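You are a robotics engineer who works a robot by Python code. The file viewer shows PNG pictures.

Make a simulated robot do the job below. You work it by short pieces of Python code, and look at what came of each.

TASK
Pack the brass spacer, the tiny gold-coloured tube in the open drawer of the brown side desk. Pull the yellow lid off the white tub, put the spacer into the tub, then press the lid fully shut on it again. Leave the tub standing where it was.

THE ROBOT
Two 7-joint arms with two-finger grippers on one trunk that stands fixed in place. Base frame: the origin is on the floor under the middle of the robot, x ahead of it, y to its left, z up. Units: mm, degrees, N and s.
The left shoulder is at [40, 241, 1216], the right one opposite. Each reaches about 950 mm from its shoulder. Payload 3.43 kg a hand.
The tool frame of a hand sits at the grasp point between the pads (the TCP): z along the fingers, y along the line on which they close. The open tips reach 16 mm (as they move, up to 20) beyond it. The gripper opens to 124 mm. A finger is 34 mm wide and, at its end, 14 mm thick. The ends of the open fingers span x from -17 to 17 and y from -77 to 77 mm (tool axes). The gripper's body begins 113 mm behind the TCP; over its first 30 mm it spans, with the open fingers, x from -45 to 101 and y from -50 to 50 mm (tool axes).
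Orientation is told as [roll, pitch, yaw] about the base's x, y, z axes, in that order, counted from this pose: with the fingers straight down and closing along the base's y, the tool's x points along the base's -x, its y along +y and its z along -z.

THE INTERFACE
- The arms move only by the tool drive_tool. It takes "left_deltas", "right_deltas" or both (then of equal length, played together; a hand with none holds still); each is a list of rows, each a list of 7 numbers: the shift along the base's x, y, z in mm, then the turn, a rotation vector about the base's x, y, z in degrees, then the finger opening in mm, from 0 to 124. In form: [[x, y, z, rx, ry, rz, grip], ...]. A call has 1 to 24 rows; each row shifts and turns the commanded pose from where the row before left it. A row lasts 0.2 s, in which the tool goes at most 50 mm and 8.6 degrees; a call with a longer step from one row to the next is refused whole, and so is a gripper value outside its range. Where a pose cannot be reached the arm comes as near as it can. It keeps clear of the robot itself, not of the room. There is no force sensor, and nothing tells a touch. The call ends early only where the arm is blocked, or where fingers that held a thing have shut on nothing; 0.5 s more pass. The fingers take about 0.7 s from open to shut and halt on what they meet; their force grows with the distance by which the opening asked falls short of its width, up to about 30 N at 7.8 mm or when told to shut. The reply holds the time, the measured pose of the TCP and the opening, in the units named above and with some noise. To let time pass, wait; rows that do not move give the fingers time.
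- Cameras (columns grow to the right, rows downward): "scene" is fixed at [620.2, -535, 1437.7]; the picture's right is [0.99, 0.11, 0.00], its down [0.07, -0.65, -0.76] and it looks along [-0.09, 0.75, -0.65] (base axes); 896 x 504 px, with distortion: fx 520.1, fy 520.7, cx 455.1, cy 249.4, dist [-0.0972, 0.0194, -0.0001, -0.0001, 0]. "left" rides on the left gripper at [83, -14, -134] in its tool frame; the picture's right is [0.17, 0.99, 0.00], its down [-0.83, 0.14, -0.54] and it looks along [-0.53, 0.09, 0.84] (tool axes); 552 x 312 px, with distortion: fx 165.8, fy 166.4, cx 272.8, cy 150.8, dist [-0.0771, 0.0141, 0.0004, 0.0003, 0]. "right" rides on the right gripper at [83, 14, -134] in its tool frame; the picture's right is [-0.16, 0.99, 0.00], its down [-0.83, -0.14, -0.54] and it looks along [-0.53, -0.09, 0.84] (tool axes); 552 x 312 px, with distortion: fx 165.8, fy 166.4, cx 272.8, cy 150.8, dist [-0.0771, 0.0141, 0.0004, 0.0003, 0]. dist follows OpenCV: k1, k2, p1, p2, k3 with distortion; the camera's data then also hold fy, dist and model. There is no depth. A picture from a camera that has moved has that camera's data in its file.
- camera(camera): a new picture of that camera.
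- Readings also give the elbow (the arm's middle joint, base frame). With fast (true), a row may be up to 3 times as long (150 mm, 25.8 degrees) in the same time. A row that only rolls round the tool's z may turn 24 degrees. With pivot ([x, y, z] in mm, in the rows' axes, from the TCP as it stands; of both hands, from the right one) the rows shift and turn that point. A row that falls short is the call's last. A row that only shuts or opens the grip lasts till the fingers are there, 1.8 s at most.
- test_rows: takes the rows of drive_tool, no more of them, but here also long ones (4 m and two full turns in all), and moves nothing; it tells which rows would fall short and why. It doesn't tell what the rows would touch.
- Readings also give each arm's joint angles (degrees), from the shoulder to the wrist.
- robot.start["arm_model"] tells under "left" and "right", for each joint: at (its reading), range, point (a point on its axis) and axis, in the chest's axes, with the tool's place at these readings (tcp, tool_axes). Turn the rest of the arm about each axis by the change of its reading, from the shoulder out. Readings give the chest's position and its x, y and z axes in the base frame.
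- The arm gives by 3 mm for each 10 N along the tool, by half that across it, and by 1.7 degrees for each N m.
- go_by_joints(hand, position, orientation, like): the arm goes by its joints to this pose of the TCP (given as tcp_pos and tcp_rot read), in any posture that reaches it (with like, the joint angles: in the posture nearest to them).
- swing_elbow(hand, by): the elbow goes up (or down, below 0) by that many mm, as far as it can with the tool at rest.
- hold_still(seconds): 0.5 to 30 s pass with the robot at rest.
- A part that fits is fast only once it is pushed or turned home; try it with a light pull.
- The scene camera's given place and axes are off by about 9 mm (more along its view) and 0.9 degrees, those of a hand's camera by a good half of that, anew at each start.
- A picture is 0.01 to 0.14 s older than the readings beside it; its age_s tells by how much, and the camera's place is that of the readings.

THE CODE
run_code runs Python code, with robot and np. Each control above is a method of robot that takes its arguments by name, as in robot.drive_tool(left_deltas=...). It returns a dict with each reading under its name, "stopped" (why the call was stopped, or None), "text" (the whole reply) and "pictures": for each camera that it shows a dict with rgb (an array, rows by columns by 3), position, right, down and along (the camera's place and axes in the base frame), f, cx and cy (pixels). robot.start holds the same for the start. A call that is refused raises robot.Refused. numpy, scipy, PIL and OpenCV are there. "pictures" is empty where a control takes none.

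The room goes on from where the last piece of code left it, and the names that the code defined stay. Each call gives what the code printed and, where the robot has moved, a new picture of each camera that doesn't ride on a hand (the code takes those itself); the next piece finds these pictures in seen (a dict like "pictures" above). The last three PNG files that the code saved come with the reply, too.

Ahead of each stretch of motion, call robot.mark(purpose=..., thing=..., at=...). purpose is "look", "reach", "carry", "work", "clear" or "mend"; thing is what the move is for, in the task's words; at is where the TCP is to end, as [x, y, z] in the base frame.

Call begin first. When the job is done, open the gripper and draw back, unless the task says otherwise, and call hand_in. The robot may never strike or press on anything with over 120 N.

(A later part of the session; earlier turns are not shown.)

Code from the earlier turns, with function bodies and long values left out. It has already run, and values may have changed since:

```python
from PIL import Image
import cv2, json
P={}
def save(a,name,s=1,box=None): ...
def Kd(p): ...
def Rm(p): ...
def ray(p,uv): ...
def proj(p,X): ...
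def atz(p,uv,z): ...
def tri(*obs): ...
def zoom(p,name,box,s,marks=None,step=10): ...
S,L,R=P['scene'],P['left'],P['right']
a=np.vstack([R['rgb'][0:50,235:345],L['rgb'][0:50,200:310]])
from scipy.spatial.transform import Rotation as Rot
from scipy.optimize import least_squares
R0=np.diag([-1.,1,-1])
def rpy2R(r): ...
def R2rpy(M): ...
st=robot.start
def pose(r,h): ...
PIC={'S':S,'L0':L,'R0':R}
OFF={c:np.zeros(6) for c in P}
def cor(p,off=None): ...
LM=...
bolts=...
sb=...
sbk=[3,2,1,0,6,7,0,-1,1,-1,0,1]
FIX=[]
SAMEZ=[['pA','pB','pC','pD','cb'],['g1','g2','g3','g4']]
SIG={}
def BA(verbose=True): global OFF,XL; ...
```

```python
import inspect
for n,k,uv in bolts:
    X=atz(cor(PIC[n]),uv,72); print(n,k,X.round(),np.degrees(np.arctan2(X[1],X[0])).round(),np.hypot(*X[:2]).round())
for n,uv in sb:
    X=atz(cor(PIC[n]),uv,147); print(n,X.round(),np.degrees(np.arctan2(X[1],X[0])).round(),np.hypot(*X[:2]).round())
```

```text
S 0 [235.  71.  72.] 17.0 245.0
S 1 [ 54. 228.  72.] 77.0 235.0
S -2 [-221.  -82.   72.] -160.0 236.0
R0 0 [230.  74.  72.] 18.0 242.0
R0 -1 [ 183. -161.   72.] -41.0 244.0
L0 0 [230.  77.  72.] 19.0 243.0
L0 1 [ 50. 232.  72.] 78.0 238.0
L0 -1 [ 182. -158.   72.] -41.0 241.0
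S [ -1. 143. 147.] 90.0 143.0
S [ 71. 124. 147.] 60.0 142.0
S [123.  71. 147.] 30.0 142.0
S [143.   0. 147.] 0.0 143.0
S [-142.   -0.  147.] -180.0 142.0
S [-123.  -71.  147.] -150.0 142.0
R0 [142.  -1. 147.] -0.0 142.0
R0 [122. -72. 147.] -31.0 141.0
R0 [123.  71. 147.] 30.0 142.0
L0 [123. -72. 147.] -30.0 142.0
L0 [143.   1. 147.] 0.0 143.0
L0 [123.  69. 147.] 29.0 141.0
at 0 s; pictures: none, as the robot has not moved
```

```python
LM['b0']={'S':(351,469.2),'R0':(305,27.1),'L0':(255.7,34.8)}
LM['b1']={'S':(306.7,412),'L0':(288.6,10.3)}
bolts_old=bolts; bolts=[('S',0,(351,469.2)),('R0',0,(305,27.1)),('L0',0,(255.7,34.8))]; del LM['b0']
BA()
Sc,Lc,Rc=cor(S),cor(L),cor(R)
def ortho(p,z,x0,x1,y0,y1,s,name=None,step=50):
    # top view: x up, y left
    xs=np.arange(x1,x0,-1/s); ys=np.arange(y1,y0,-1/s)
    Y,X=np.meshgrid(ys,xs); pts=np.stack([X.ravel(),Y.ravel(),np.full(X.size,z)],1)
    Xc=(pts-p['position'])@Rm(p); n=Xc[:,:2]/Xc[:,2:]; r2=(n**2).sum(1); k1,k2,p1,p2,_=p['dist']
    f=1+k1*r2+k2*r2*r2
    u=(n[:,0]*f+2*p1*n[:,0]*n[:,1]+p2*(r2+2*n[:,0]**2))*p['f']+p['cx']; v=(n[:,1]*f+2*p2*n[:,0]*n[:,1]+p1*(r2+2*n[:,1]**2))*p['fy']+p['cy']
    u[Xc[:,2]<1]=-99
    im=cv2.remap(p['rgb'],u.reshape(X.shape).astype('f4'),v.reshape(X.shape).astype('f4'),cv2.INTER_CUBIC)
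    if step:
        for x in range(int(np.ceil(x0/step))*step,x1,step):
            cv2.putText(im,str(x),(2,int((x1-x)*s)+4),0,.4,(255,255,0),1)
            for y in range(int(np.ceil(y0/step))*step,y1,step):
                cv2.drawMarker(im,(int((y1-y)*s),int((x1-x)*s)),(0,255,255),cv2.MARKER_CROSS,5)
        for y in range(int(np.ceil(y0/step))*step,y1,step): cv2.putText(im,str(y),(int((y1-y)*s)-12,12),0,.4,(255,255,0),1)
    if name: Image.fromarray(im).save(name)
    return im
ortho(Sc,750,450,1050,-300,550,1.4,'s.png')
ortho(Rc,750,450,1050,-300,550,1.4,'r.png')
a=np.hstack([ortho(q,645,620,900,-200,50,2) for q in (Sc,Rc,Lc)]); Image.fromarray(a).save('l.png')
```

```text
fix S [ 0.1 -0.3]
fix S [ 0.6 -0.2]
fix S [0.7 0. ]
fix S [-0.1  0.6]
pA [503.1 379.  746.4] [('S', [-0.5, -0.0]), ('R0', [0.0, 0.4]), ('L0', [-0.1, 0.4])]
pB [572.4 509.5 746.5] [('S', [0.1, -0.0]), ('R0', [0.1, -0.1]), ('L0', [-0.1, -0.0])]
pC [758.3 410.5 746.5] [('S', [0.3, -0.1]), ('R0', [0.1, -0.3]), ('L0', [-0.1, -0.5])]
pD [689.3 279.3 746.4] [('S', [-0.1, -0.2]), ('R0', [-0.3, 0.3]), ('L0', [0.1, -0.1])]
g1 [604.  145.1 659.5] [('S', [0.2, 0.1]), ('L0', [0.2, -0.4])]
g2 [673.9  78.2 659.3] [('S', [0.0, -0.2]), ('R0', [-0.0, 0.2]), ('L0', [-0.3, -0.3])]
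g3 [631.6  35.7 659.4] [('S', [-0.1, 0.2]), ('R0', [0.5, 0.2])]
g4 [561.4 101.1 659.4] [('S', [-0.3, 0.1]), ('L0', [0.0, 1.1])]
knob [603.7 -38.  665. ] [('S', [-0.0, -0.1]), ('R0', [-0.3, 0.0]), ('L0', [0.2, 0.1])]
spacer [743.  -74.4 647.6] [('S', [0.1, -0.0]), ('R0', [0.2, -0.1]), ('L0', [-0.3, -0.4])]
cb [766.4 463.  746.6] [('S', [0.1, 0.3]), ('R0', [-0.0, -0.2]), ('L0', [0.4, 0.1])]
apron [260.8 515.5 690.2] [('S', [0.0, -0.1]), ('R0', [-0.1, -0.1])]
lid [741.8 158.8 853. ] [('S', [-0.0, 0.0]), ('L0', [0.0, 0.1])]
b1 [ 49.2 235.5  53.6] [('S', [-0.2, 0.0]), ('L0', [0.0, 0.4])]
scene [ 0.43  4.15 -7.3  -0.45 -0.93  0.4 ] [2.25 2.57 4.37 0.19 0.2  0.2 ]
left [ 0.9  -0.04  3.05  0.09 -0.01  0.23] [2.64 2.06 2.76 0.17 0.22 0.17]
right [ 0.56  3.43  6.36 -0.38 -0.01 -0.09] [2.29 2.22 2.59 0.19 0.21 0.16]
[243.6  18.6  50.5 143.    0.  142. ] 14.470568442630615
spacer sd [4.  2.4 4.1]
lid sd [3.3 3.1 2.6]
at 0 s; pictures: s.png, r.png, l.png
```

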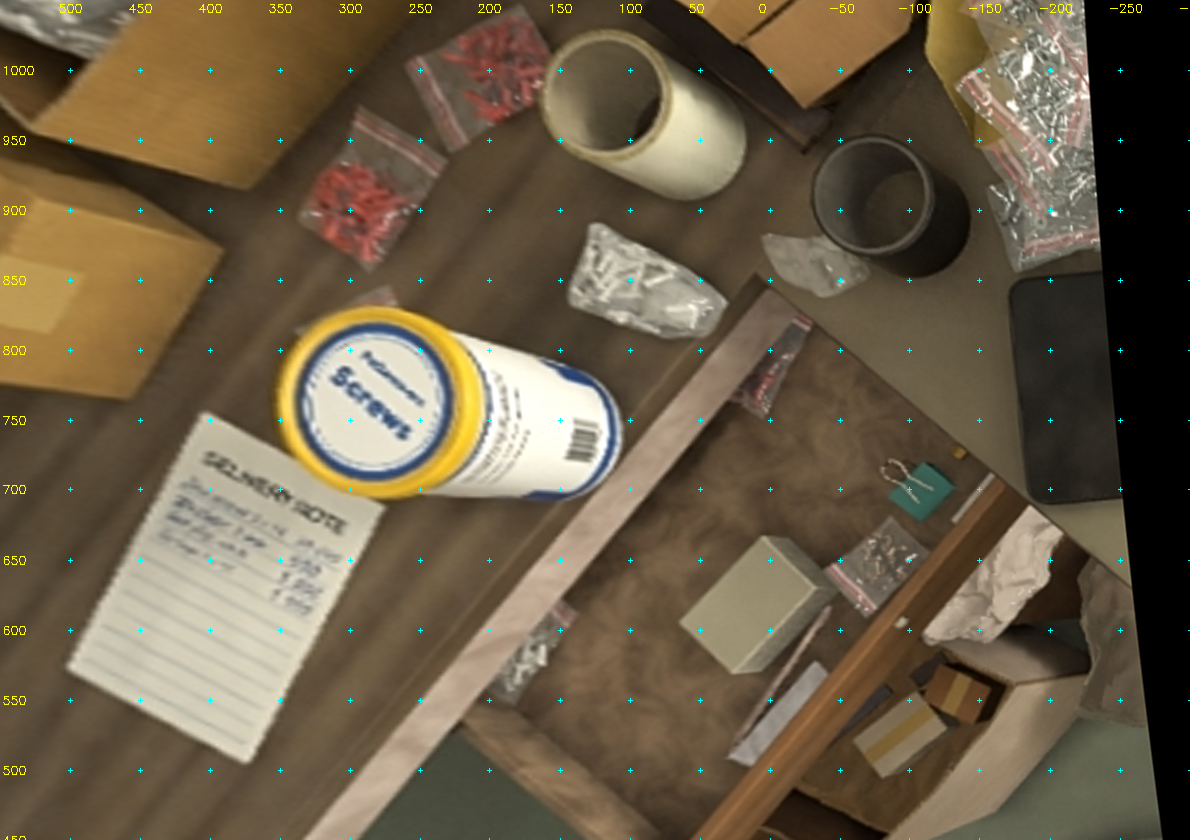

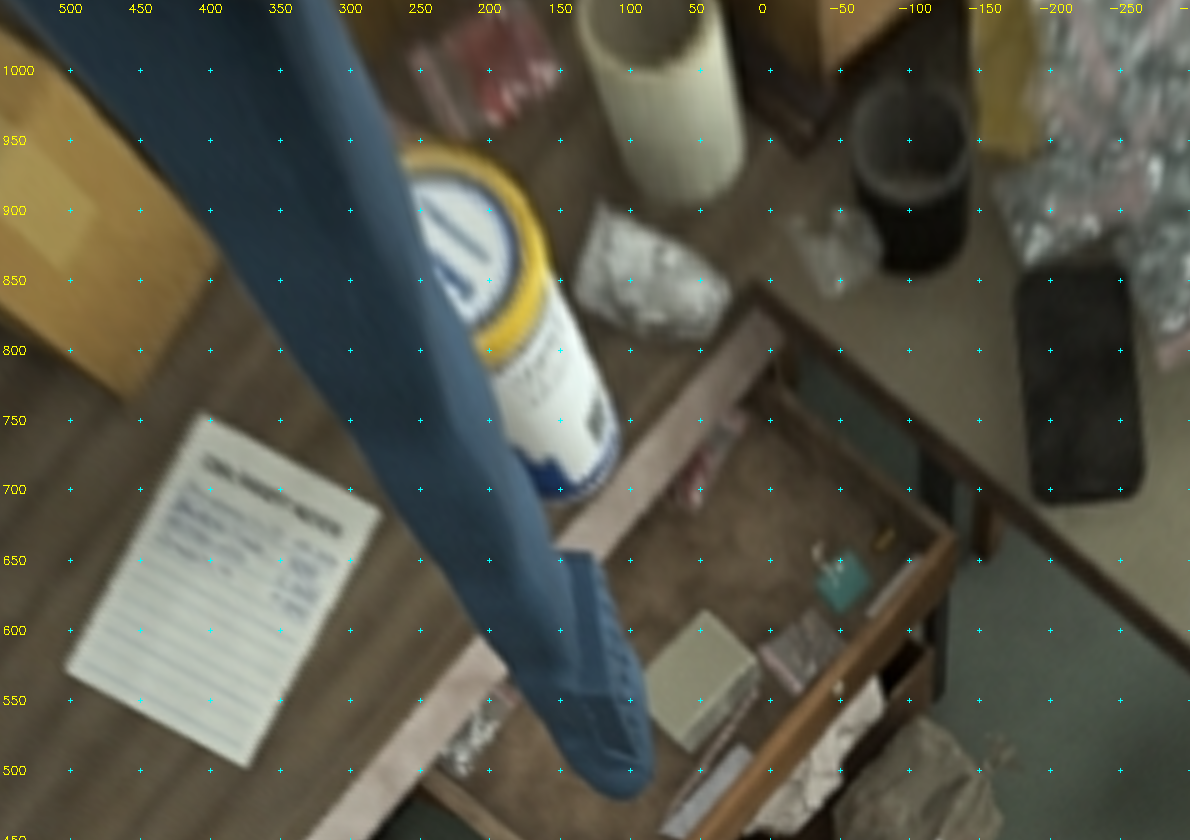

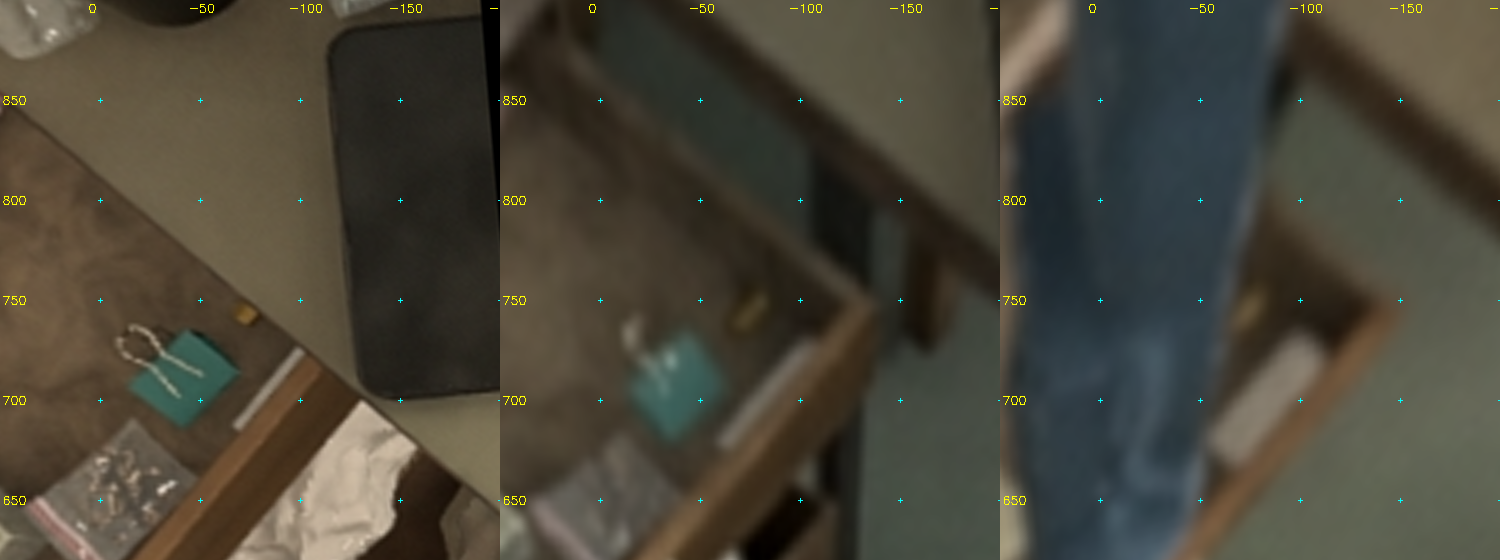

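```python
LM['spacer']={'R0':(284.3,162.3),'L0':(186,142)}; SIG['spacer']=1
LM['clip1']={'S':(535,407),'R0':(295,148.8)}
LM['clip2']={'S':(551,423.3),'R0':(287.3,155)}
LM['bag1']={'S':(537.8,395),'R0':(301,149.6)}
LM['pap1']={'S':(473.6,361),'R0':(319.2,121.3),'L0':(218.5,114.3)}
for n in ['clip1','clip2','bag1','pap1']: SIG[n]=.8
BA()
Sc,Lc,Rc=cor(S),cor(L),cor(R)
def vert(p,uv,xy):
    o,v=ray(p,uv); t=((np.array(xy)-o[:2])@v[:2])/(v[:2]@v[:2]); return (o+t*v).round(1)
print('floor',vert(Sc,(471.8,342.3),XL['g4'][:2]),vert(Sc,(528.3,356.5),XL['g2'][:2]))
zd=XL['pA'][2]
e1=atz(Sc,(364.5,167.5),zd); e2=atz(Sc,(643.3,353.8),zd); e3=atz(Sc,(543,457),zd)
print(e1,e2,e3,np.degrees(np.arctan2(*(e2-e1)[1::-1])),np.degrees(np.arctan2(*(e2-e3)[1::-1])))
print('drawer corner',tri((Sc,(391,299.5)),(Rc,(362,69.5))))
# tub fit
def circ(c,r,z,n=36):
    a=np.linspace(0,2*np.pi,n,endpoint=False); return np.stack([c[0]+r*np.cos(a),c[1]+r*np.sin(a),np.full(n,z)],1)
c=XL['lid']
ortho(Sc,c[2],660,830,40,240,6,'s.png',step=20)
ortho(Sc,zd,660,830,80,280,6,'r.png',step=20)
zoom(L,'l.png',(160,50,290,180),8)
```

```text
fix S [ 0.  -0.3]
fix S [ 0.6 -0.2]
fix S [0.8 0. ]
fix S [-0.1  0.6]
pA [503.2 379.5 745.9] [('S', [-0.5, -0.0]), ('R0', [0.0, 0.4]), ('L0', [-0.1, 0.4])]
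pB [572.5 510.1 746. ] [('S', [0.1, -0.0]), ('R0', [0.1, -0.1]), ('L0', [-0.1, 0.0])]
pC [758.6 411.1 746. ] [('S', [0.3, -0.1]), ('R0', [0.1, -0.3]), ('L0', [-0.1, -0.5])]
pD [689.5 279.7 745.9] [('S', [-0.1, -0.2]), ('R0', [-0.3, 0.2]), ('L0', [0.1, -0.1])]
g1 [604.1 145.4 659. ] [('S', [0.2, 0.1]), ('L0', [0.2, -0.4])]
g2 [674.1  78.4 658.9] [('S', [0.1, -0.2]), ('R0', [0.0, 0.1]), ('L0', [-0.3, -0.4])]
g3 [631.7  35.9 659. ] [('S', [-0.1, 0.3]), ('R0', [0.5, 0.2])]
g4 [561.5 101.4 658.9] [('S', [-0.3, 0.1]), ('L0', [-0.0, 1.0])]
knob [603.8 -37.8 664.6] [('S', [-0.0, -0.1]), ('R0', [-0.3, 0.0]), ('L0', [0.2, -0.0])]
spacer [749.2 -75.2 640.6] [('R0', [-0.0, 0.1]), ('L0', [0.0, -0.1])]
cb [766.7 463.6 746.1] [('S', [0.1, 0.3]), ('R0', [-0.0, -0.2]), ('L0', [0.3, 0.2])]
apron [260.7 516.3 689.5] [('S', [0.0, -0.1]), ('R0', [-0.1, -0.1])]
lid [742.1 159.3 852.5] [('S', [-0.0, 0.0]), ('L0', [0.0, 0.1])]
b1 [ 49.2 235.6  53.2] [('S', [-0.2, 0.0]), ('L0', [0.1, 0.4])]
clip1 [688.1 -31.5 630.5] [('S', [0.0, -0.0]), ('R0', [-0.1, -0.1])]
clip2 [715.6 -62.9 633.8] [('S', [0.0, -0.0]), ('R0', [-0.1, -0.1])]
bag1 [692.7  -6.4 630.8] [('S', [0.0, -0.0]), ('R0', [-0.1, -0.1])]
pap1 [570.7  54.7 632.8] [('S', [-0.0, 0.0]), ('R0', [0.1, 0.4]), ('L0', [0.1, -0.5])]
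scene [ 0.32  4.09 -7.44 -0.46 -0.91  0.4 ] [2.26 2.57 4.38 0.19 0.2  0.2 ]
left [0.88 0.08 3.27 0.1  0.03 0.19] [2.64 2.06 2.79 0.17 0.22 0.17]
right [ 0.48  3.13  6.03 -0.41 -0.02 -0.08] [2.27 2.19 2.59 0.19 0.21 0.16]
[243.7  18.6  50.  143.    0.  141.8] 14.153525913657813
spacer sd [11.1  4.3 14. ]
lid sd [3.3 3.1 2.7]
floor [562.7 101.5 629.8] [673.9  78.4 630. ]
[251.45066746 526.04589106 745.88154613] [856.66065292  13.65308648 745.88154613] [ 690.90903127 -184.33127877  745.88154613] -40.25246682887825 50.06408145176568
drawer corner (array([389.4, 159.4, 668.1]), [3.1, 3.1])
at 0 s; pictures: s.png, r.png, l.png
```

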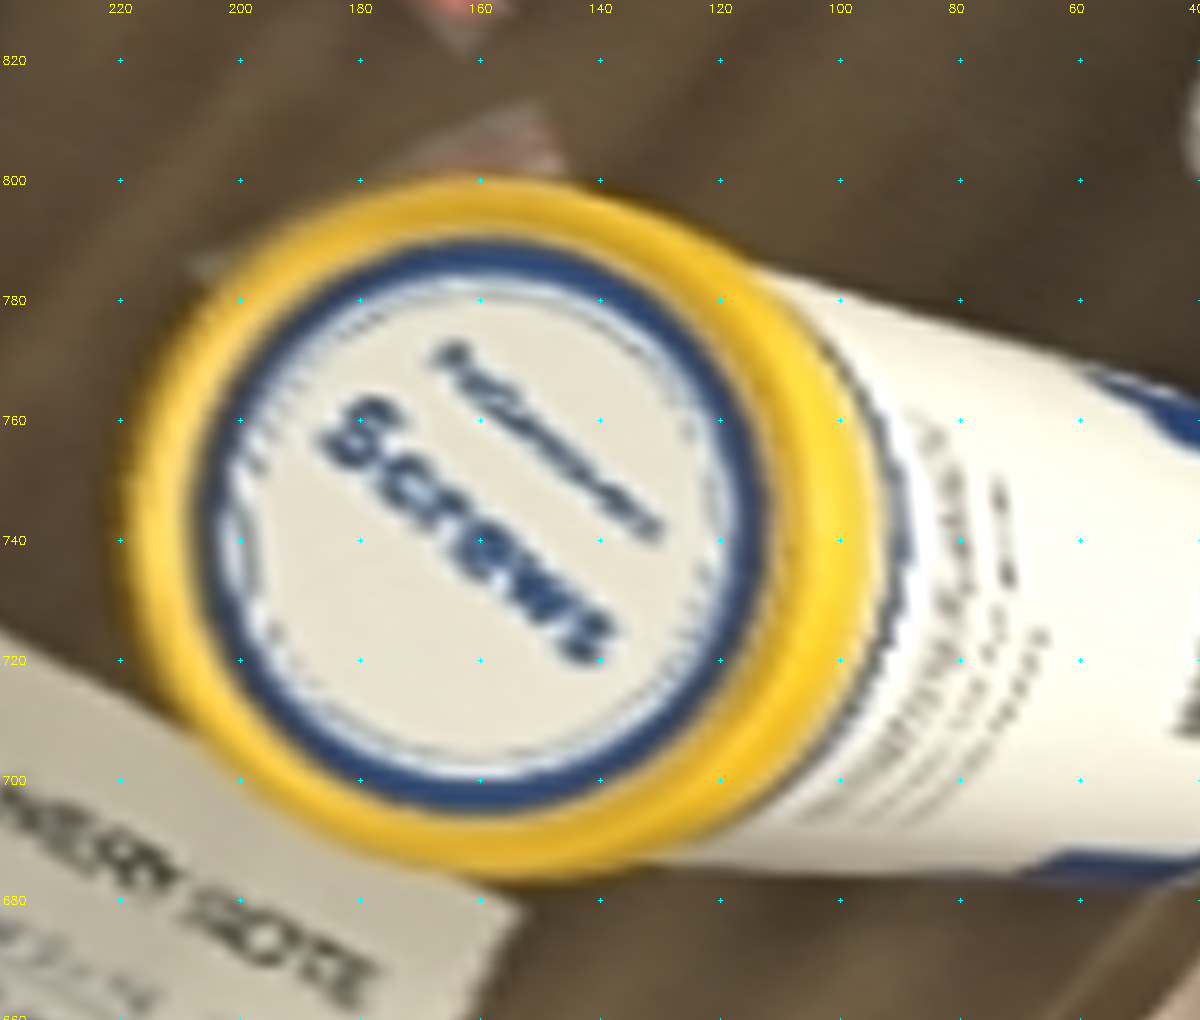

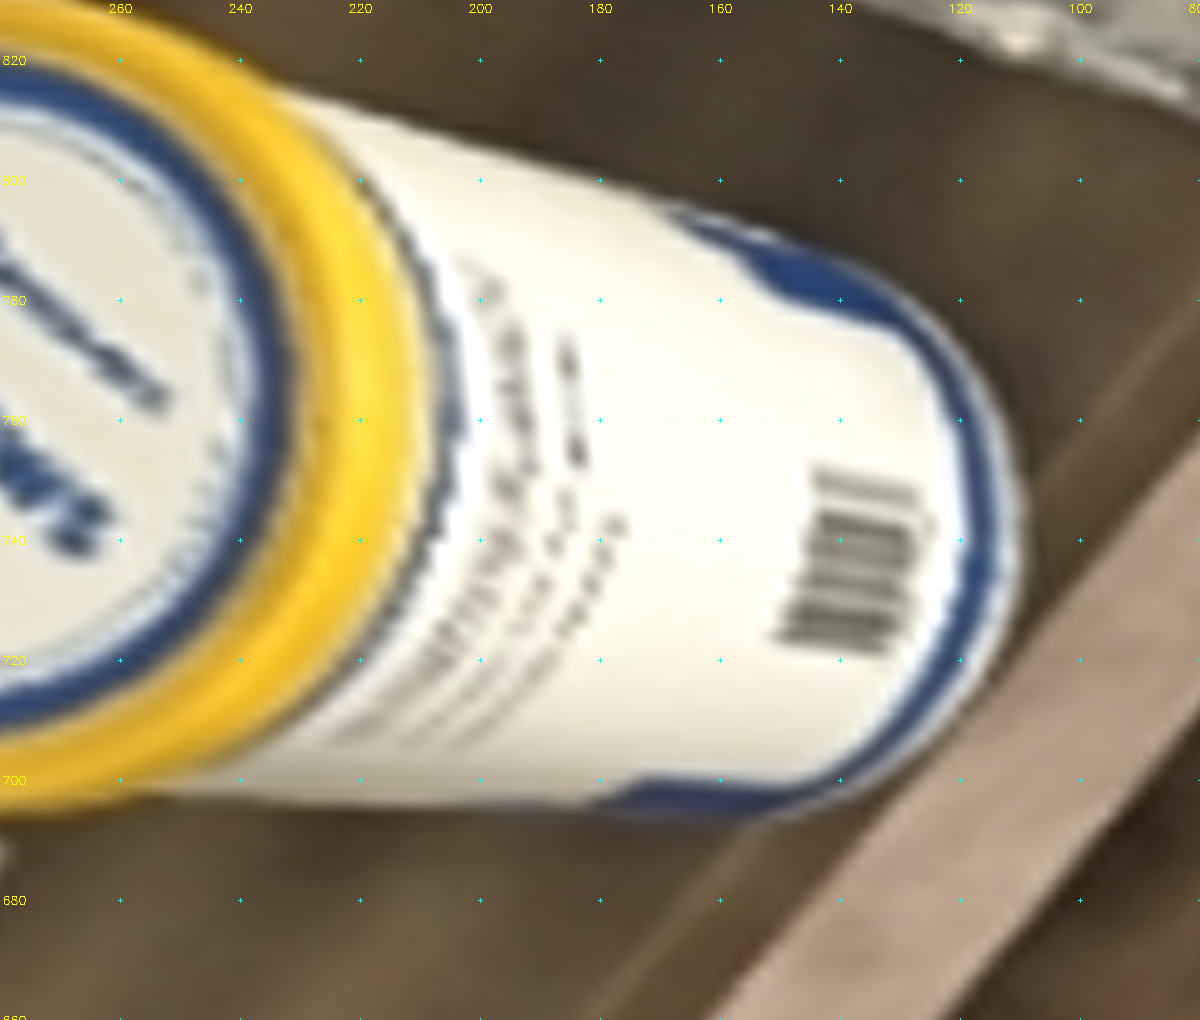

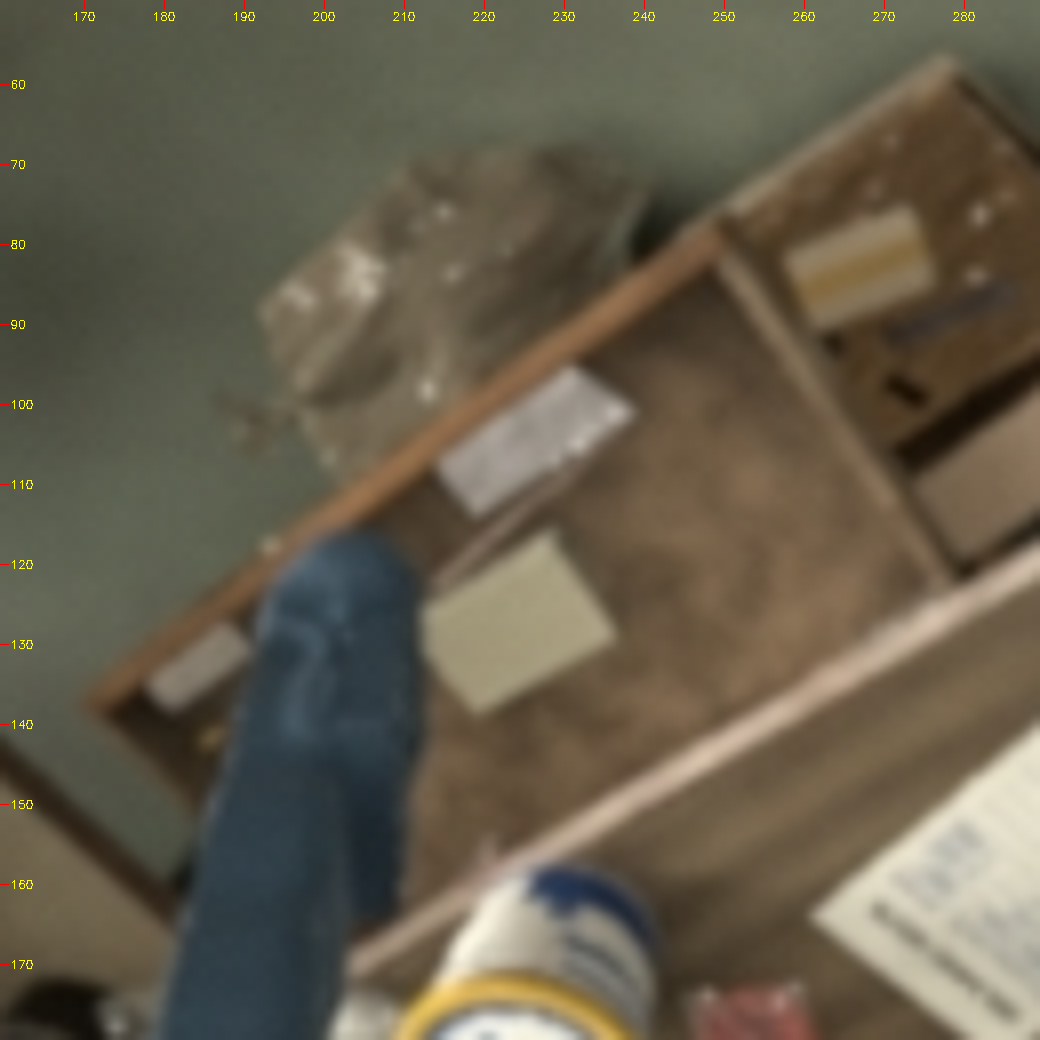

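```python
zoom(R,'r.png',(130,95,450,312),4,step=20)
zoom(S,'s.png',(262,140,352,295),8)
AM=st['arm_model']; CH=np.array(st['chest position'])
def fk(h,q,allp=False):
    m=AM[h]; M=np.eye(3); t=np.zeros(3); pts=[]
    for i in range(7):
        p=np.array(m['point'][i]); a=np.array(m['axis'][i]); a=a/np.linalg.norm(a)
        pts.append(M@p+t+CH)
        Q=Rot.from_rotvec(a*np.radians(q[i]-m['at'][i])).as_matrix()
        t=M@(p-Q@p)+t; M=M@Q
    T=np.array(m['tool_axes']).T
    out=(M@np.array(m['tcp'])+t+CH, M@T)
    return out+(np.array(pts),) if allp else out
for h in AM:
    q=np.array(AM[h]['at'])
    for e in [2,10,20,30,40,50]:
        q[3]=e; t,M,pts=fk(h,q,True); print(h,e,np.linalg.norm(pts[5]-pts[1]).round(1),np.linalg.norm(pts[5]-t).round(1))
t,M=pose(st,'right')
def tool(X,t,M): return ((np.array(X)-t)@M).round(1)
for uv in [(344,158),(352,158),(340,128),(343,114),(350,108),(388,248)]:
    o,v=ray(Rc,uv); o=(o-t)@M; v=v@M
    print(uv,[ (o+v*(x-o[0])/v[0]).round(1).tolist() for x in (0,11,17)])
```

```text
left 2 699.9 245.0
left 10 701.7 245.0
left 20 699.2 245.0
left 30 691.4 245.0
left 40 678.3 245.0
left 50 660.0 245.0
right 2 699.9 245.0
right 10 701.7 245.0
right 20 699.2 245.0
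right 30 691.3 245.0
right 40 678.3 245.0
right 50 660.0 245.0
(344, 158) [[0.0, 55.2, -32.7], [11.0, 49.5, -46.6], [17.0, 46.4, -54.1]]
(352, 158) [[0.0, 60.6, -34.0], [11.0, 54.1, -47.7], [17.0, 50.6, -55.1]]
(340, 128) [[0.0, 68.0, 13.7], [11.0, 60.5, -6.8], [17.0, 56.4, -18.0]]
(343, 114) [[0.0, 82.2, 45.3], [11.0, 72.7, 20.4], [17.0, 67.5, 6.7]]
(350, 108) [[0.0, 95.8, 59.8], [11.0, 84.3, 32.8], [17.0, 78.1, 18.0]]
(388, 248) [[0.0, 51.8, -97.1], [11.0, 46.5, -101.7], [17.0, 43.7, -104.3]]
at 0 s; pictures: r.png, s.png
```

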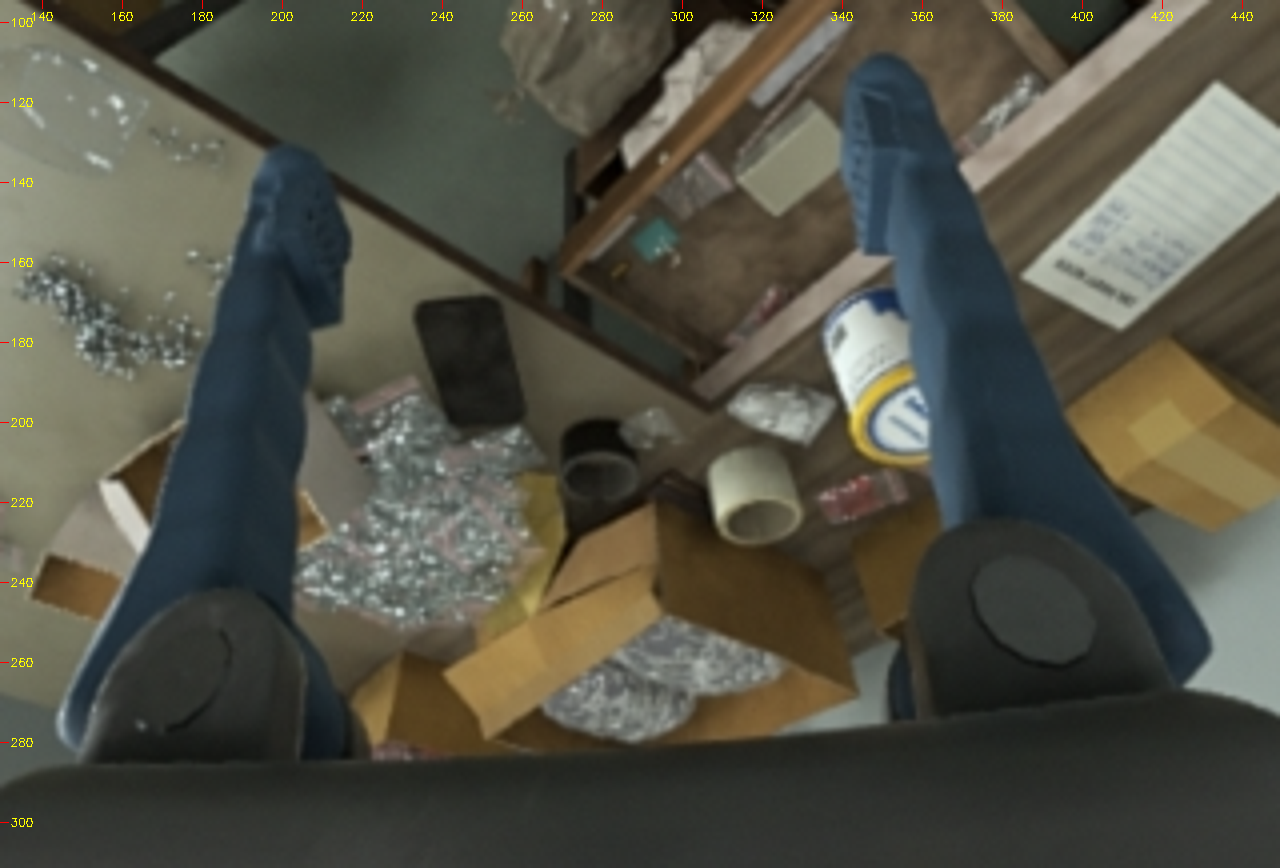

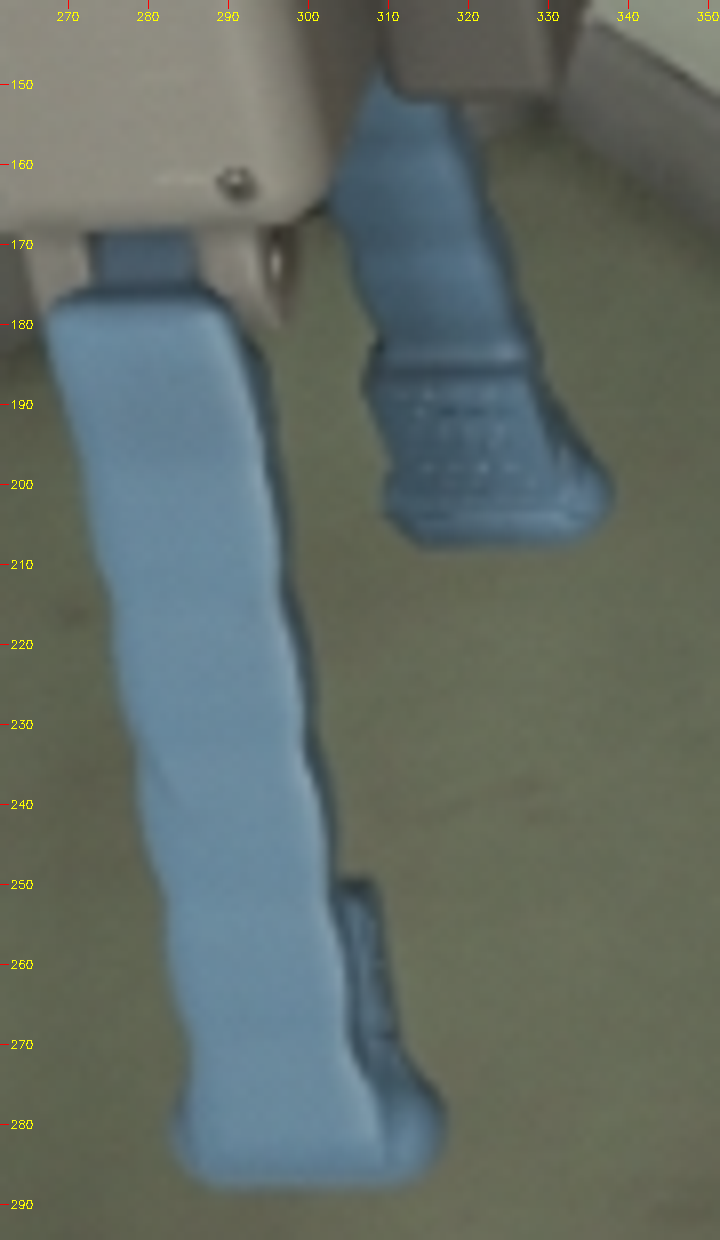

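```python
AZ=np.radians(-40.1); U=np.array([np.cos(AZ),np.sin(AZ),0]); V=np.array([-np.sin(AZ),np.cos(AZ),0]); Z=np.array([0,0,1.])
O=np.array([856.7,13.7,0]); DM=np.stack([U,V,Z],1)
def todesk(X): return (np.array(X)-O)@DM
def fromdesk(X): return np.array(X)@DM.T+O
def fproj(p,pts):
    Xc=(pts-p['position'])@Rm(p); n=Xc[:,:2]/Xc[:,2:]; r2=(n**2).sum(1); k1,k2,p1,p2,_=p['dist']
    f=1+k1*r2+k2*r2*r2
    u=(n[:,0]*f+2*p1*n[:,0]*n[:,1]+p2*(r2+2*n[:,0]**2))*p['f']+p['cx']; v=(n[:,1]*f+2*p2*n[:,0]*n[:,1]+p1*(r2+2*n[:,1]**2))*p['fy']+p['cy']
    u[Xc[:,2]<1]=-99
    return u,v
def dortho(p,z,u0,u1,v0,v1,s,step=20):
    us=np.arange(u0,u1,1/s); vs=np.arange(v1,v0,-1/s); A,B=np.meshgrid(us,vs)
    u,v=fproj(p,fromdesk(np.stack([A.ravel(),B.ravel(),np.full(A.size,z)],1)))
    im=cv2.remap(p['rgb'],u.reshape(A.shape).astype('f4'),v.reshape(A.shape).astype('f4'),cv2.INTER_CUBIC)
    im=(255*(im/255.)**.7).astype('u1')
    for a in range(int(np.ceil(u0/step))*step,u1,step):
        cv2.putText(im,str(a),(int((a-u0)*s)-12,12),0,.35,(255,255,0),1)
        for b in range(int(np.ceil(v0/step))*step,v1,step):
            cv2.drawMarker(im,(int((a-u0)*s),int((v1-b)*s)),(0,255,255),cv2.MARKER_CROSS,4)
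    for b in range(int(np.ceil(v0/step))*step,v1,step): cv2.putText(im,str(b),(2,int((v1-b)*s)+4),0,.35,(255,255,0),1)
    return im
def shot(c,n=6):
    ps=[robot.camera(camera=c)['pictures'][c] for i in range(n)]
    p=dict(ps[-1]); p['rgb']=np.mean([q['rgb'] for q in ps],0).round().astype('u1'); p['cam']=c
    for k in ['position','right','down','along']: p[k]=np.mean([q[k] for q in ps],0)
    return p
S,L,R=shot('scene'),shot('left'),shot('right')
print(L['position'],L['along'],R['position'],R['along'])
PIC.update(S=S,L0=L,R0=R)
import io,contextlib
with contextlib.redirect_stdout(io.StringIO()): BA()
print(OFF,XL['lid'],XL['pA'],XL['bag1'])
Sc,Lc,Rc=cor(S),cor(L),cor(R)
Image.fromarray(np.vstack([np.hstack([dortho(q,z,-120,50,-230,-60,3) for q in (Sc,Rc,Lc)]) for z in (672,634)])).save('l.png')
```

```text
[ 268.7  202.5 1309.5] [ 0.515   0.1591 -0.8423] [ 315.4 -111.4 1208.3] [ 0.5399 -0.0161 -0.8416]
{'scene': array([ 0.32088901,  4.0893683 , -7.4415965 , -0.45544531, -0.91356185,
        0.40060076]), 'left': array([0.8753895 , 0.08048203, 3.2698332 , 0.10126055, 0.02640823,
       0.19117436]), 'right': array([ 0.47510219,  3.13262705,  6.03183377, -0.40507117, -0.01657166,
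       -0.08355625])} [742.05766934 159.28809687 852.48534476] [503.1967293  379.51663773 745.88147385] [692.69573498  -6.40092415 630.83263283]
at 0 s; pictures: l.png
```

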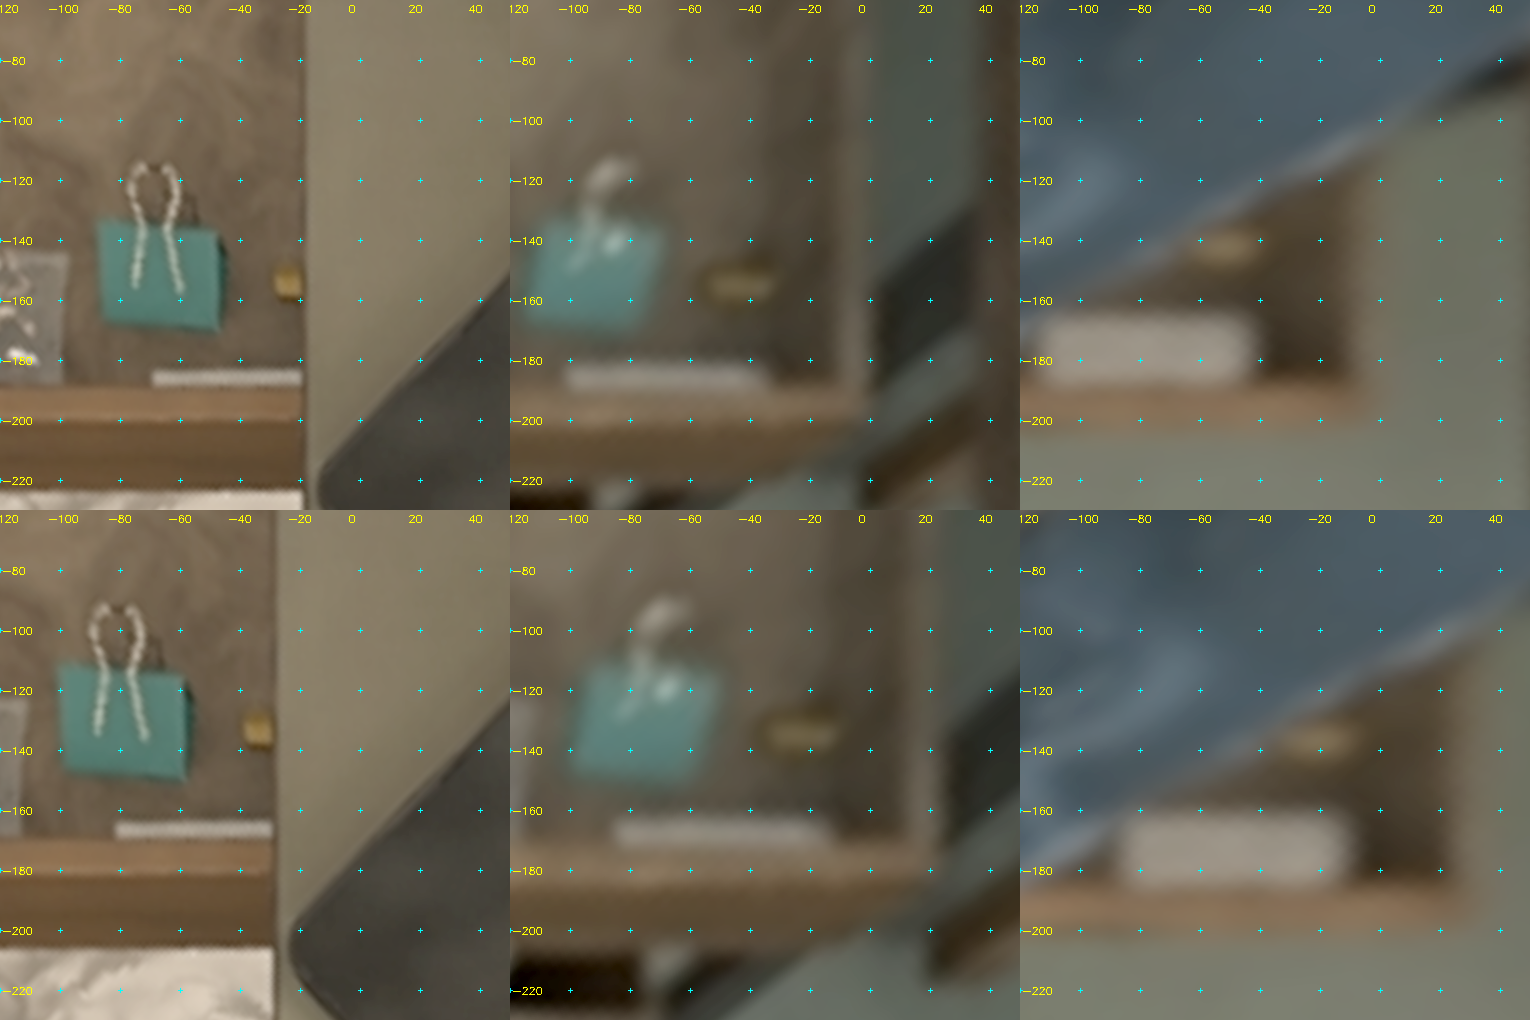

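```python
def ori(A,E,top=True,roll=0):
    A,E=np.radians([A,E]); z=np.array([np.cos(E)*np.cos(A),np.cos(E)*np.sin(A),-np.sin(E)])
    x=np.array([np.sin(E)*np.cos(A),np.sin(E)*np.sin(A),np.cos(E)])*(1 if top else -1)
    return np.stack([x,np.cross(z,x),z],1)@Rot.from_euler('z',roll,degrees=True).as_matrix()
CMD={}
for h in AM:
    t,M=pose(st,h); t2,M2=fk(h,AM[h]['at']); print(h,t,t2.round(1))
    CMD[h]=[(t+t2)/2,Rot.from_matrix([M,M2]).mean().as_matrix(),124.]
def seg(a,b,n=None,vmax=45,wmax=8.3,ease=False,rv=None):
    d=np.array(b[0])-a[0]
    if rv is None: rv=Rot.from_matrix(b[1]@a[1].T).as_rotvec(degrees=True)
    if n is None: n=max(1,int(np.ceil(max(np.linalg.norm(d)/vmax,np.linalg.norm(rv)/wmax)*(1.5 if ease else 1))))
    s=np.linspace(0,1,n+1)
    if ease: s=s*s*(3-2*s)
    return [list(d*(s[i+1]-s[i]))+list(rv*(s[i+1]-s[i]))+[float(np.clip(a[2]+(b[2]-a[2])*s[i+1],0,124))] for i in range(n)]
def apply(a,rows):
    t,M,g=np.array(a[0],float),a[1].copy(),a[2]
    for r in rows: t=t+r[:3]; M=Rot.from_rotvec(r[3:6],degrees=True).as_matrix()@M; g=r[6]
    return [t,M,g]
def fl(rows): return [[float(x) for x in r] for r in rows]
def test(**kw):
    r=robot.test_rows(**{h+'_deltas':fl(v) for h,v in kw.items()}); print(r['text']); return r
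TUB=np.array([742.1,159.3])
MR=ori(35,14); GR=np.array([*TUB,793.])
ML=ori(-35,80,False); GL=np.array([*TUB,848.])
preR=[GR-MR[:,2]*130,MR,124]; preL=[GL+Z*60,ML,124]
rv=Rot.from_matrix(MR@CMD['right'][1].T).as_rotvec(degrees=True); print(rv,np.linalg.norm(rv))
SP=fromdesk([-30,-134,634.5]); MS=ori(-8,50)
for k,v in [('short',rv),('long',rv*(1-360/np.linalg.norm(rv)))]:
    print(k)
    rows=seg(CMD['right'],preR,n=12,rv=v)+seg(preR,[GR,MR,124],n=2)
    r=test(right=rows)
    rows+=seg([GR,MR,124],preR,n=2)+seg(preR,[SP-MS[:,2]*100,MS,30],n=4)+seg([SP-MS[:,2]*100,MS,30],[SP-MS[:,2]*10+MS[:,0]*8,MS,30],n=4)
    r=test(right=rows)
r=test(left=seg(CMD['left'],preL,n=10)+seg(preL,[GL,ML,124],n=2))
print(r.keys())
```

```text
left [ 349.5  225.3 1173.8] [ 349.   225.6 1173.6]
right [ 399.8 -116.  1075. ] [ 399.3 -114.9 1075. ]
[  92.53404813   36.10096645 -123.52023305] 158.50261138414157
short
every row is in reach
right hand would fall short: row 17, 18, 19, 20, 21, 22, 23, 24 (row 17: the arm would meet the robot's body; short by 45.0 mm and 13.0 degrees; another posture of the arm reaches the last pose)
long
right hand would fall short: row 7, 8, 9, 10, 11, 12, 13, 14 (row 7: the arm would meet the robot's body; short by 22.0 mm and 11.0 degrees; another posture of the arm reaches the last pose)
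right hand would fall short: row 7, 8, 9, 10, 11, 12, 13, 14, 15, 16, 17, 18, 19, 20, 21, 22, 23, 24 (row 7: the arm would meet the robot's body; short by 22.0 mm and 11.0 degrees; another posture of the arm reaches the last pose)
left hand would fall short: row 7, 8, 9, 10 (row 7: joint 7 at its end (1 is at the shoulder); short by 30.0 mm and 3.0 degrees; another posture of the arm reaches the last pose)
dict_keys(['stopped', 'text', 'left hand would fall short', 'pictures'])
at 0 s; pictures: scene
```

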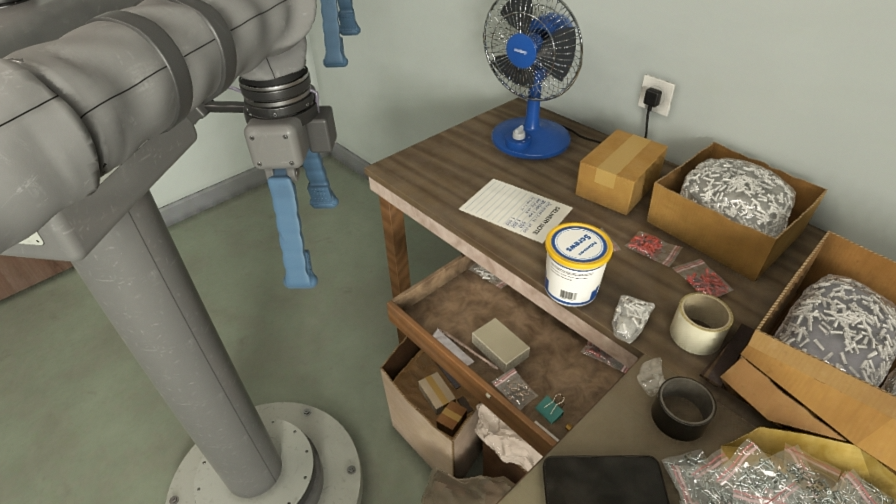

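```python
def ik(h,t,M,q0,w=0.002,fix=None):
    lo,hi=np.array(AM[h]['range']).T; q0=np.clip(q0,lo+.01,hi-.01)
    def f(q):
        a,B=fk(h,q)
        r=[a-t,4*Rot.from_matrix(B@M.T).as_rotvec(degrees=True),w*(q-q0)]
        if fix is not None: r.append([(q[fix[0]]-fix[1])*.5])
        return np.concatenate(r)
    s=least_squares(f,q0,bounds=(lo,hi),max_nfev=60)
    return s.x,np.linalg.norm(s.fun[:6])
def fam(h,t,M,q3s=(-130,-100,-70,-40,-10,20)):
    for q3 in q3s:
        out=[]
        for q5 in (-120,0,120):
            for q6 in (-60,60):
                for q7 in (-90,90):
                    q,e=ik(h,t,M,np.array([60,10,q3,50,q5,q6,q7.]),fix=(2,q3))
                    if e<.5 and abs(q[2]-q3)<2 and not any(np.abs(q-o).max()<3 for o in out): out.append(q)
        for q in out: print('  ',q.round(),fk(h,q,True)[2][3].round())
print('tub');fam('right',GR,MR,(-100,-60,-20))
print('spacer');fam('right',SP-MS[:,2]*10+MS[:,0]*8,MS,(-100,-60,-20))
print('lid');fam('left',GL,ML,(-100,-60,-20))
```

```text
Traceback (most recent call last):
  File "code14", line 17
    q,e=ik(h,t,M,np.array([60,10,q3,50,q5,q6,q7.]),fix=(2,q3))
                                                ^
SyntaxError: invalid syntax
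at 0 s; pictures: none, as the robot has not moved
```

```python
def ik(h,t,M,q0,w=0.002,fix=None):
    lo,hi=np.array(AM[h]['range']).T; q0=np.clip(q0,lo+.01,hi-.01)
    def f(q):
        a,B=fk(h,q)
        r=[a-t,4*Rot.from_matrix(B@M.T).as_rotvec(degrees=True),w*(q-q0)]
        if fix is not None: r.append([(q[fix[0]]-fix[1])*.5])
        return np.concatenate(r)
    s=least_squares(f,q0,bounds=(lo,hi),max_nfev=40)
    return s.x,np.linalg.norm(s.fun[:6])
def fam(h,t,M,q3s):
    for q3 in q3s:
        out=[]
        for q5 in (-90,90):
            for q6 in (-60,60):
                for q7 in (-90,90):
                    q,e=ik(h,t,M,np.array([60.,10,q3,50,q5,q6,q7]),fix=(2,q3))
                    if e<.5 and abs(q[2]-q3)<2 and not any(np.abs(q-o).max()<3 for o in out): out.append(q)
        for q in out: print('  ',q.round(),fk(h,q,True)[2][3].round())
print('tub');fam('right',GR,MR,(-100,-50))
print('spacer');fam('right',SP-MS[:,2]*10+MS[:,0]*8,MS,(-100,-50))
print('lid');fam('left',GL,ML,(-100,-50))
```

```text
tub
   [  58.   -4. -100.   40.  -50.  -24.  -38.] [ 345. -185. 1018.]
   [  58.   -4. -100.   40.  117.   24.  129.] [ 345. -184. 1018.]
   [ 41.  -9. -50.  40. -58.  -4. -92.] [ 291. -163.  959.]
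   [ 41.  -9. -50.  40. 120.   4.  86.] [ 291. -163.  959.]
spacer
   [  57.   -5. -100.   23.   45.  -41.  -94.] [ 341. -176. 1016.]
   [  57.   -5. -100.   23. -156.   41.   65.] [ 341. -176. 1016.]
   [  48.   -8.  -50.   23.    9.  -45. -110.] [ 321. -168.  990.]
   [ 48.  -8. -48.  23. 164.  45.  47.] [ 320. -167.  989.]
lid
   [  82.   13. -100.   38. -106.   79.  147.] [ 400.  293. 1162.]
   [  82.   13. -100.   38.  119.  -79.   12.] [ 400.  293. 1162.]
   [ 68.   9. -50.  38.  82. -99.  15.] [ 386.  275. 1096.]
   [  68.    9.  -50.   38. -160.  100.  134.] [ 386.  275. 1096.]
at 0 s; pictures: none, as the robot has not moved
```

```python
ML=ori(-25,79,True); preL=[GL+Z*60,ML,124]
print(np.linalg.norm(Rot.from_matrix(ML@CMD['left'][1].T).as_rotvec(degrees=True)))
test(left=seg(CMD['left'],preL,n=20)+seg(preL,[GL,ML,124],n=2))
MR=ori(35,14); gR=[GR,MR,124]
preR=[GR-MR[:,2]*90,MR,124]
rl=seg(CMD['left'],preL,n=20)+seg(preL,[GL,ML,124],n=2)+[[0,0,40,0,0,0,124]]*2
rr=seg(CMD['right'],preR,n=20)+seg(preR,gR,n=2)+[[0,0,0,0,0,0,124]]*2
test(left=rl,right=rr)
for A,E in [(-8,50),(0,52),(10,55),(-15,45)]:
    MS=ori(A,E); a=[SP-MS[:,2]*80+Z*30,MS,30]; b=[SP-MS[:,2]*10+MS[:,0]*8,MS,30]
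    print(A,E)
    test(right=seg(CMD['right'],preR,n=6)+seg(preR,gR,n=1)+seg(gR,preR,n=1)+seg(preR,a,n=10)+seg(a,b,n=6))
```

```text
147.32292786020255
every row is in reach
every row is in reach
-8 50
right hand would fall short: row 9, 10, 11, 12, 13, 14, 15, 16, 17, 18, 19, 20, 21, 22, 23, 24 (row 9: the arm would meet the robot's body; short by 18.0 mm and 5.0 degrees; another posture of the arm reaches the last pose)
0 52
right hand would fall short: row 9, 10, 11, 12, 13, 14, 15, 16, 17, 18, 19, 20, 21, 22, 23, 24 (row 9: the arm would meet the robot's body; short by 17.0 mm and 4.0 degrees; another posture of the arm reaches the last pose)
10 55
right hand would fall short: row 9, 10, 11, 12, 13, 14, 15, 16, 17, 18, 19, 20, 21, 22, 23, 24 (row 9: the arm would meet the robot's body; short by 15.0 mm and 4.0 degrees; another posture of the arm reaches the last pose)
-15 45
right hand would fall short: row 9, 10, 11, 12, 13, 14, 15, 16, 17, 18, 19, 20, 21, 22, 23, 24 (row 9: the arm would meet the robot's body; short by 18.0 mm and 5.0 degrees; another posture of the arm reaches the last pose)
at 0 s; pictures: scene
```

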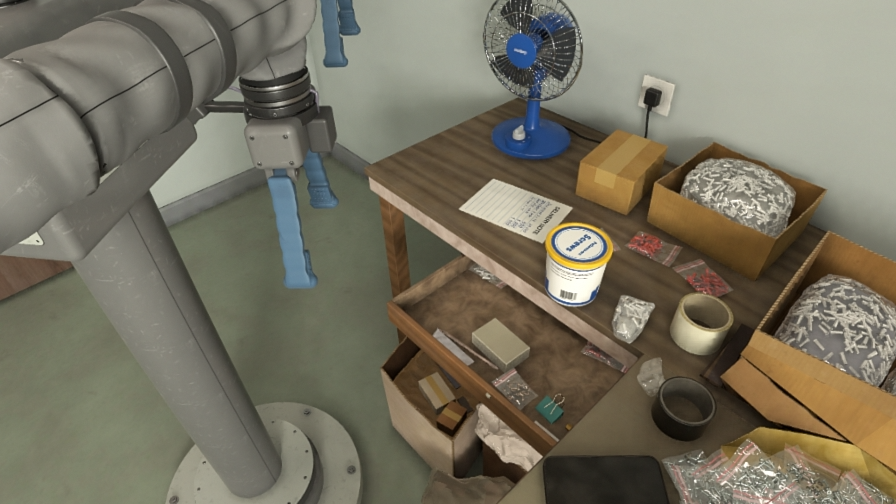

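```python
MS=ori(-8,50); a=[SP-MS[:,2]*80+Z*30,MS,30]; b=[SP-MS[:,2]*10+MS[:,0]*8,MS,30]
print('direct'); test(right=seg(CMD['right'],a,n=12)+seg(a,b,n=6))
def sim(h,a,rows,q):
    q=np.array(q,float)
    for i,r in enumerate(rows):
        a=apply(a,[r]); q,e=ik(h,a[0],a[1],q,w=.02); print(i+1,q.round(),round(e,1),fk(h,q,True)[2][3].round())
    return q
sim('right',CMD['right'],seg(CMD['right'],preR,n=20)+seg(preR,gR,n=2)+seg(gR,preR,n=2)+seg(preR,a,n=10)+seg(a,b,n=3),AM['right']['at'])
for A,E in [(35,22),(25,14),(25,22),(42,18)]:
    M_=ori(A,E); g_=[GR,M_,124]; p_=[GR-M_[:,2]*90,M_,124]
    print(A,E); test(right=seg(CMD['right'],p_,n=6)+seg(p_,g_,n=1)+seg(g_,p_,n=1)+seg(p_,a,n=10)+seg(a,b,n=6))
```

```text
direct
right hand would fall short: row 4, 5, 6, 7, 8, 9, 10, 11, 12, 13, 14, 15, 16, 17, 18 (row 4: joint 7 at its end (1 is at the shoulder); short by 32.0 mm and 12.0 degrees; another posture of the arm reaches the last pose)
1 [ 106.   39.  -93.  119. -106.  104. -134.] 0.0 [ 333. -447. 1296.]
2 [ 101.   40.  -91.  117. -105.  100. -129.] 0.0 [ 335. -451. 1274.]
3 [  97.   41.  -89.  115. -105.   95. -123.] 0.0 [ 336. -455. 1252.]
4 [  93.   41.  -87.  113. -104.   91. -118.] 0.0 [ 336. -459. 1230.]
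5 [  88.   42.  -85.  112. -104.   86. -113.] 0.0 [ 334. -461. 1209.]
6 [  84.   42.  -83.  110. -104.   80. -107.] 0.0 [ 331. -463. 1187.]
7 [  79.   42.  -81.  109. -104.   75. -101.] 0.0 [ 328. -464. 1166.]
8 [  75.   42.  -79.  108. -104.   69.  -95.] 0.0 [ 324. -463. 1145.]
9 [  70.   42.  -77.  106. -105.   63.  -88.] 0.0 [ 319. -461. 1123.]
10 [  66.   41.  -75.  105. -106.   57.  -81.] 0.0 [ 314. -457. 1102.]
11 [  62.   40.  -73.  104. -109.   51.  -74.] 0.0 [ 309. -451. 1080.]
12 [  57.   38.  -71.  102. -112.   45.  -66.] 0.0 [ 303. -443. 1057.]
13 [  52.   36.  -69.  101. -117.   41.  -57.] 0.0 [ 296. -431. 1033.]
14 [  47.   33.  -65.   98. -124.   37.  -49.] 0.0 [ 286. -416. 1006.]
15 [  42.   29.  -61.   96. -132.   34.  -40.] 0.0 [ 273. -394.  976.]
16 [  36.   24.  -55.   93. -140.   32.  -34.] 0.0 [ 257. -366.  947.]
17 [  31.   18.  -50.   90. -148.   31.  -28.] 0.0 [ 239. -331.  920.]
18 [  26.   11.  -44.   85. -155.   29.  -24.] 0.0 [ 219. -290.  899.]
19 [  22.    3.  -37.   81. -161.   26.  -21.] 0.0 [ 201. -244.  885.]
20 [  19.   -6.  -29.   75. -164.   22.  -24.] 0.0 [ 183. -188.  881.]
21 [  27.   -9.  -31.   60. -159.   14.  -23.] 0.0 [ 226. -169.  907.]
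22 [  38.  -11.  -40.   40. -149.    2.  -15.] 0.0 [ 280. -150.  952.]
23 [  27.   -8.  -32.   60. -161.   14.  -18.] 0.0 [ 228. -174.  907.]
24 [  19.   -6.  -29.   75. -164.   22.  -24.] 0.0 [ 183. -188.  881.]
25 [  13.  -21.   -7.   76. -164.   33.  -53.] 0.1 [ 148. -104.  892.]
26 [  13.  -23.   -3.   76. -164.   33.  -55.] 12.9 [145. -97. 894.]
27 [  13.  -23.   -0.   75. -164.   32.  -54.] 26.4 [146. -98. 894.]
28 [  13.  -23.    2.   74. -164.   32.  -53.] 40.0 [147. -99. 894.]
29 [  13.  -23.    5.   73. -164.   31.  -52.] 53.6 [ 148. -100.  894.]
30 [  14.  -23.    7.   72. -164.   30.  -51.] 67.1 [ 151. -102.  894.]
31 [  15.  -23.   10.   70. -164.   29.  -51.] 80.7 [ 155. -103.  895.]
32 [  16.  -23.   13.   68. -164.   28.  -50.] 94.2 [ 160. -104.  896.]
33 [  17.  -23.   16.   66. -164.   26.  -50.] 107.7 [ 167. -106.  898.]
34 [  18.  -23.   19.   63. -164.   24.  -50.] 121.0 [ 176. -108.  901.]
35 [  28.  -23.   28.   47. -164.   16.  -52.] 109.5 [ 223. -112.  924.]
36 [  61.  -23.  124.   13. -164.  -29. -116.] 27.3 [ 335. -122. 1031.]
37 [  60.  -23.  122.   17. -164.  -21. -118.] 2.9 [ 332. -123. 1027.]
35 22
every row is in reach
25 14
every row is in reach
25 22
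every row is in reach
42 18
right hand would fall short: row 10, 11, 12, 13, 14, 15, 16, 17, 18, 19, 20, 21, 22, 23, 24 (row 10: joint 5 at its end (1 is at the shoulder); short by 17.0 mm and 5.0 degrees; another posture of the arm reaches the last pose)
at 0 s; pictures: scene
```

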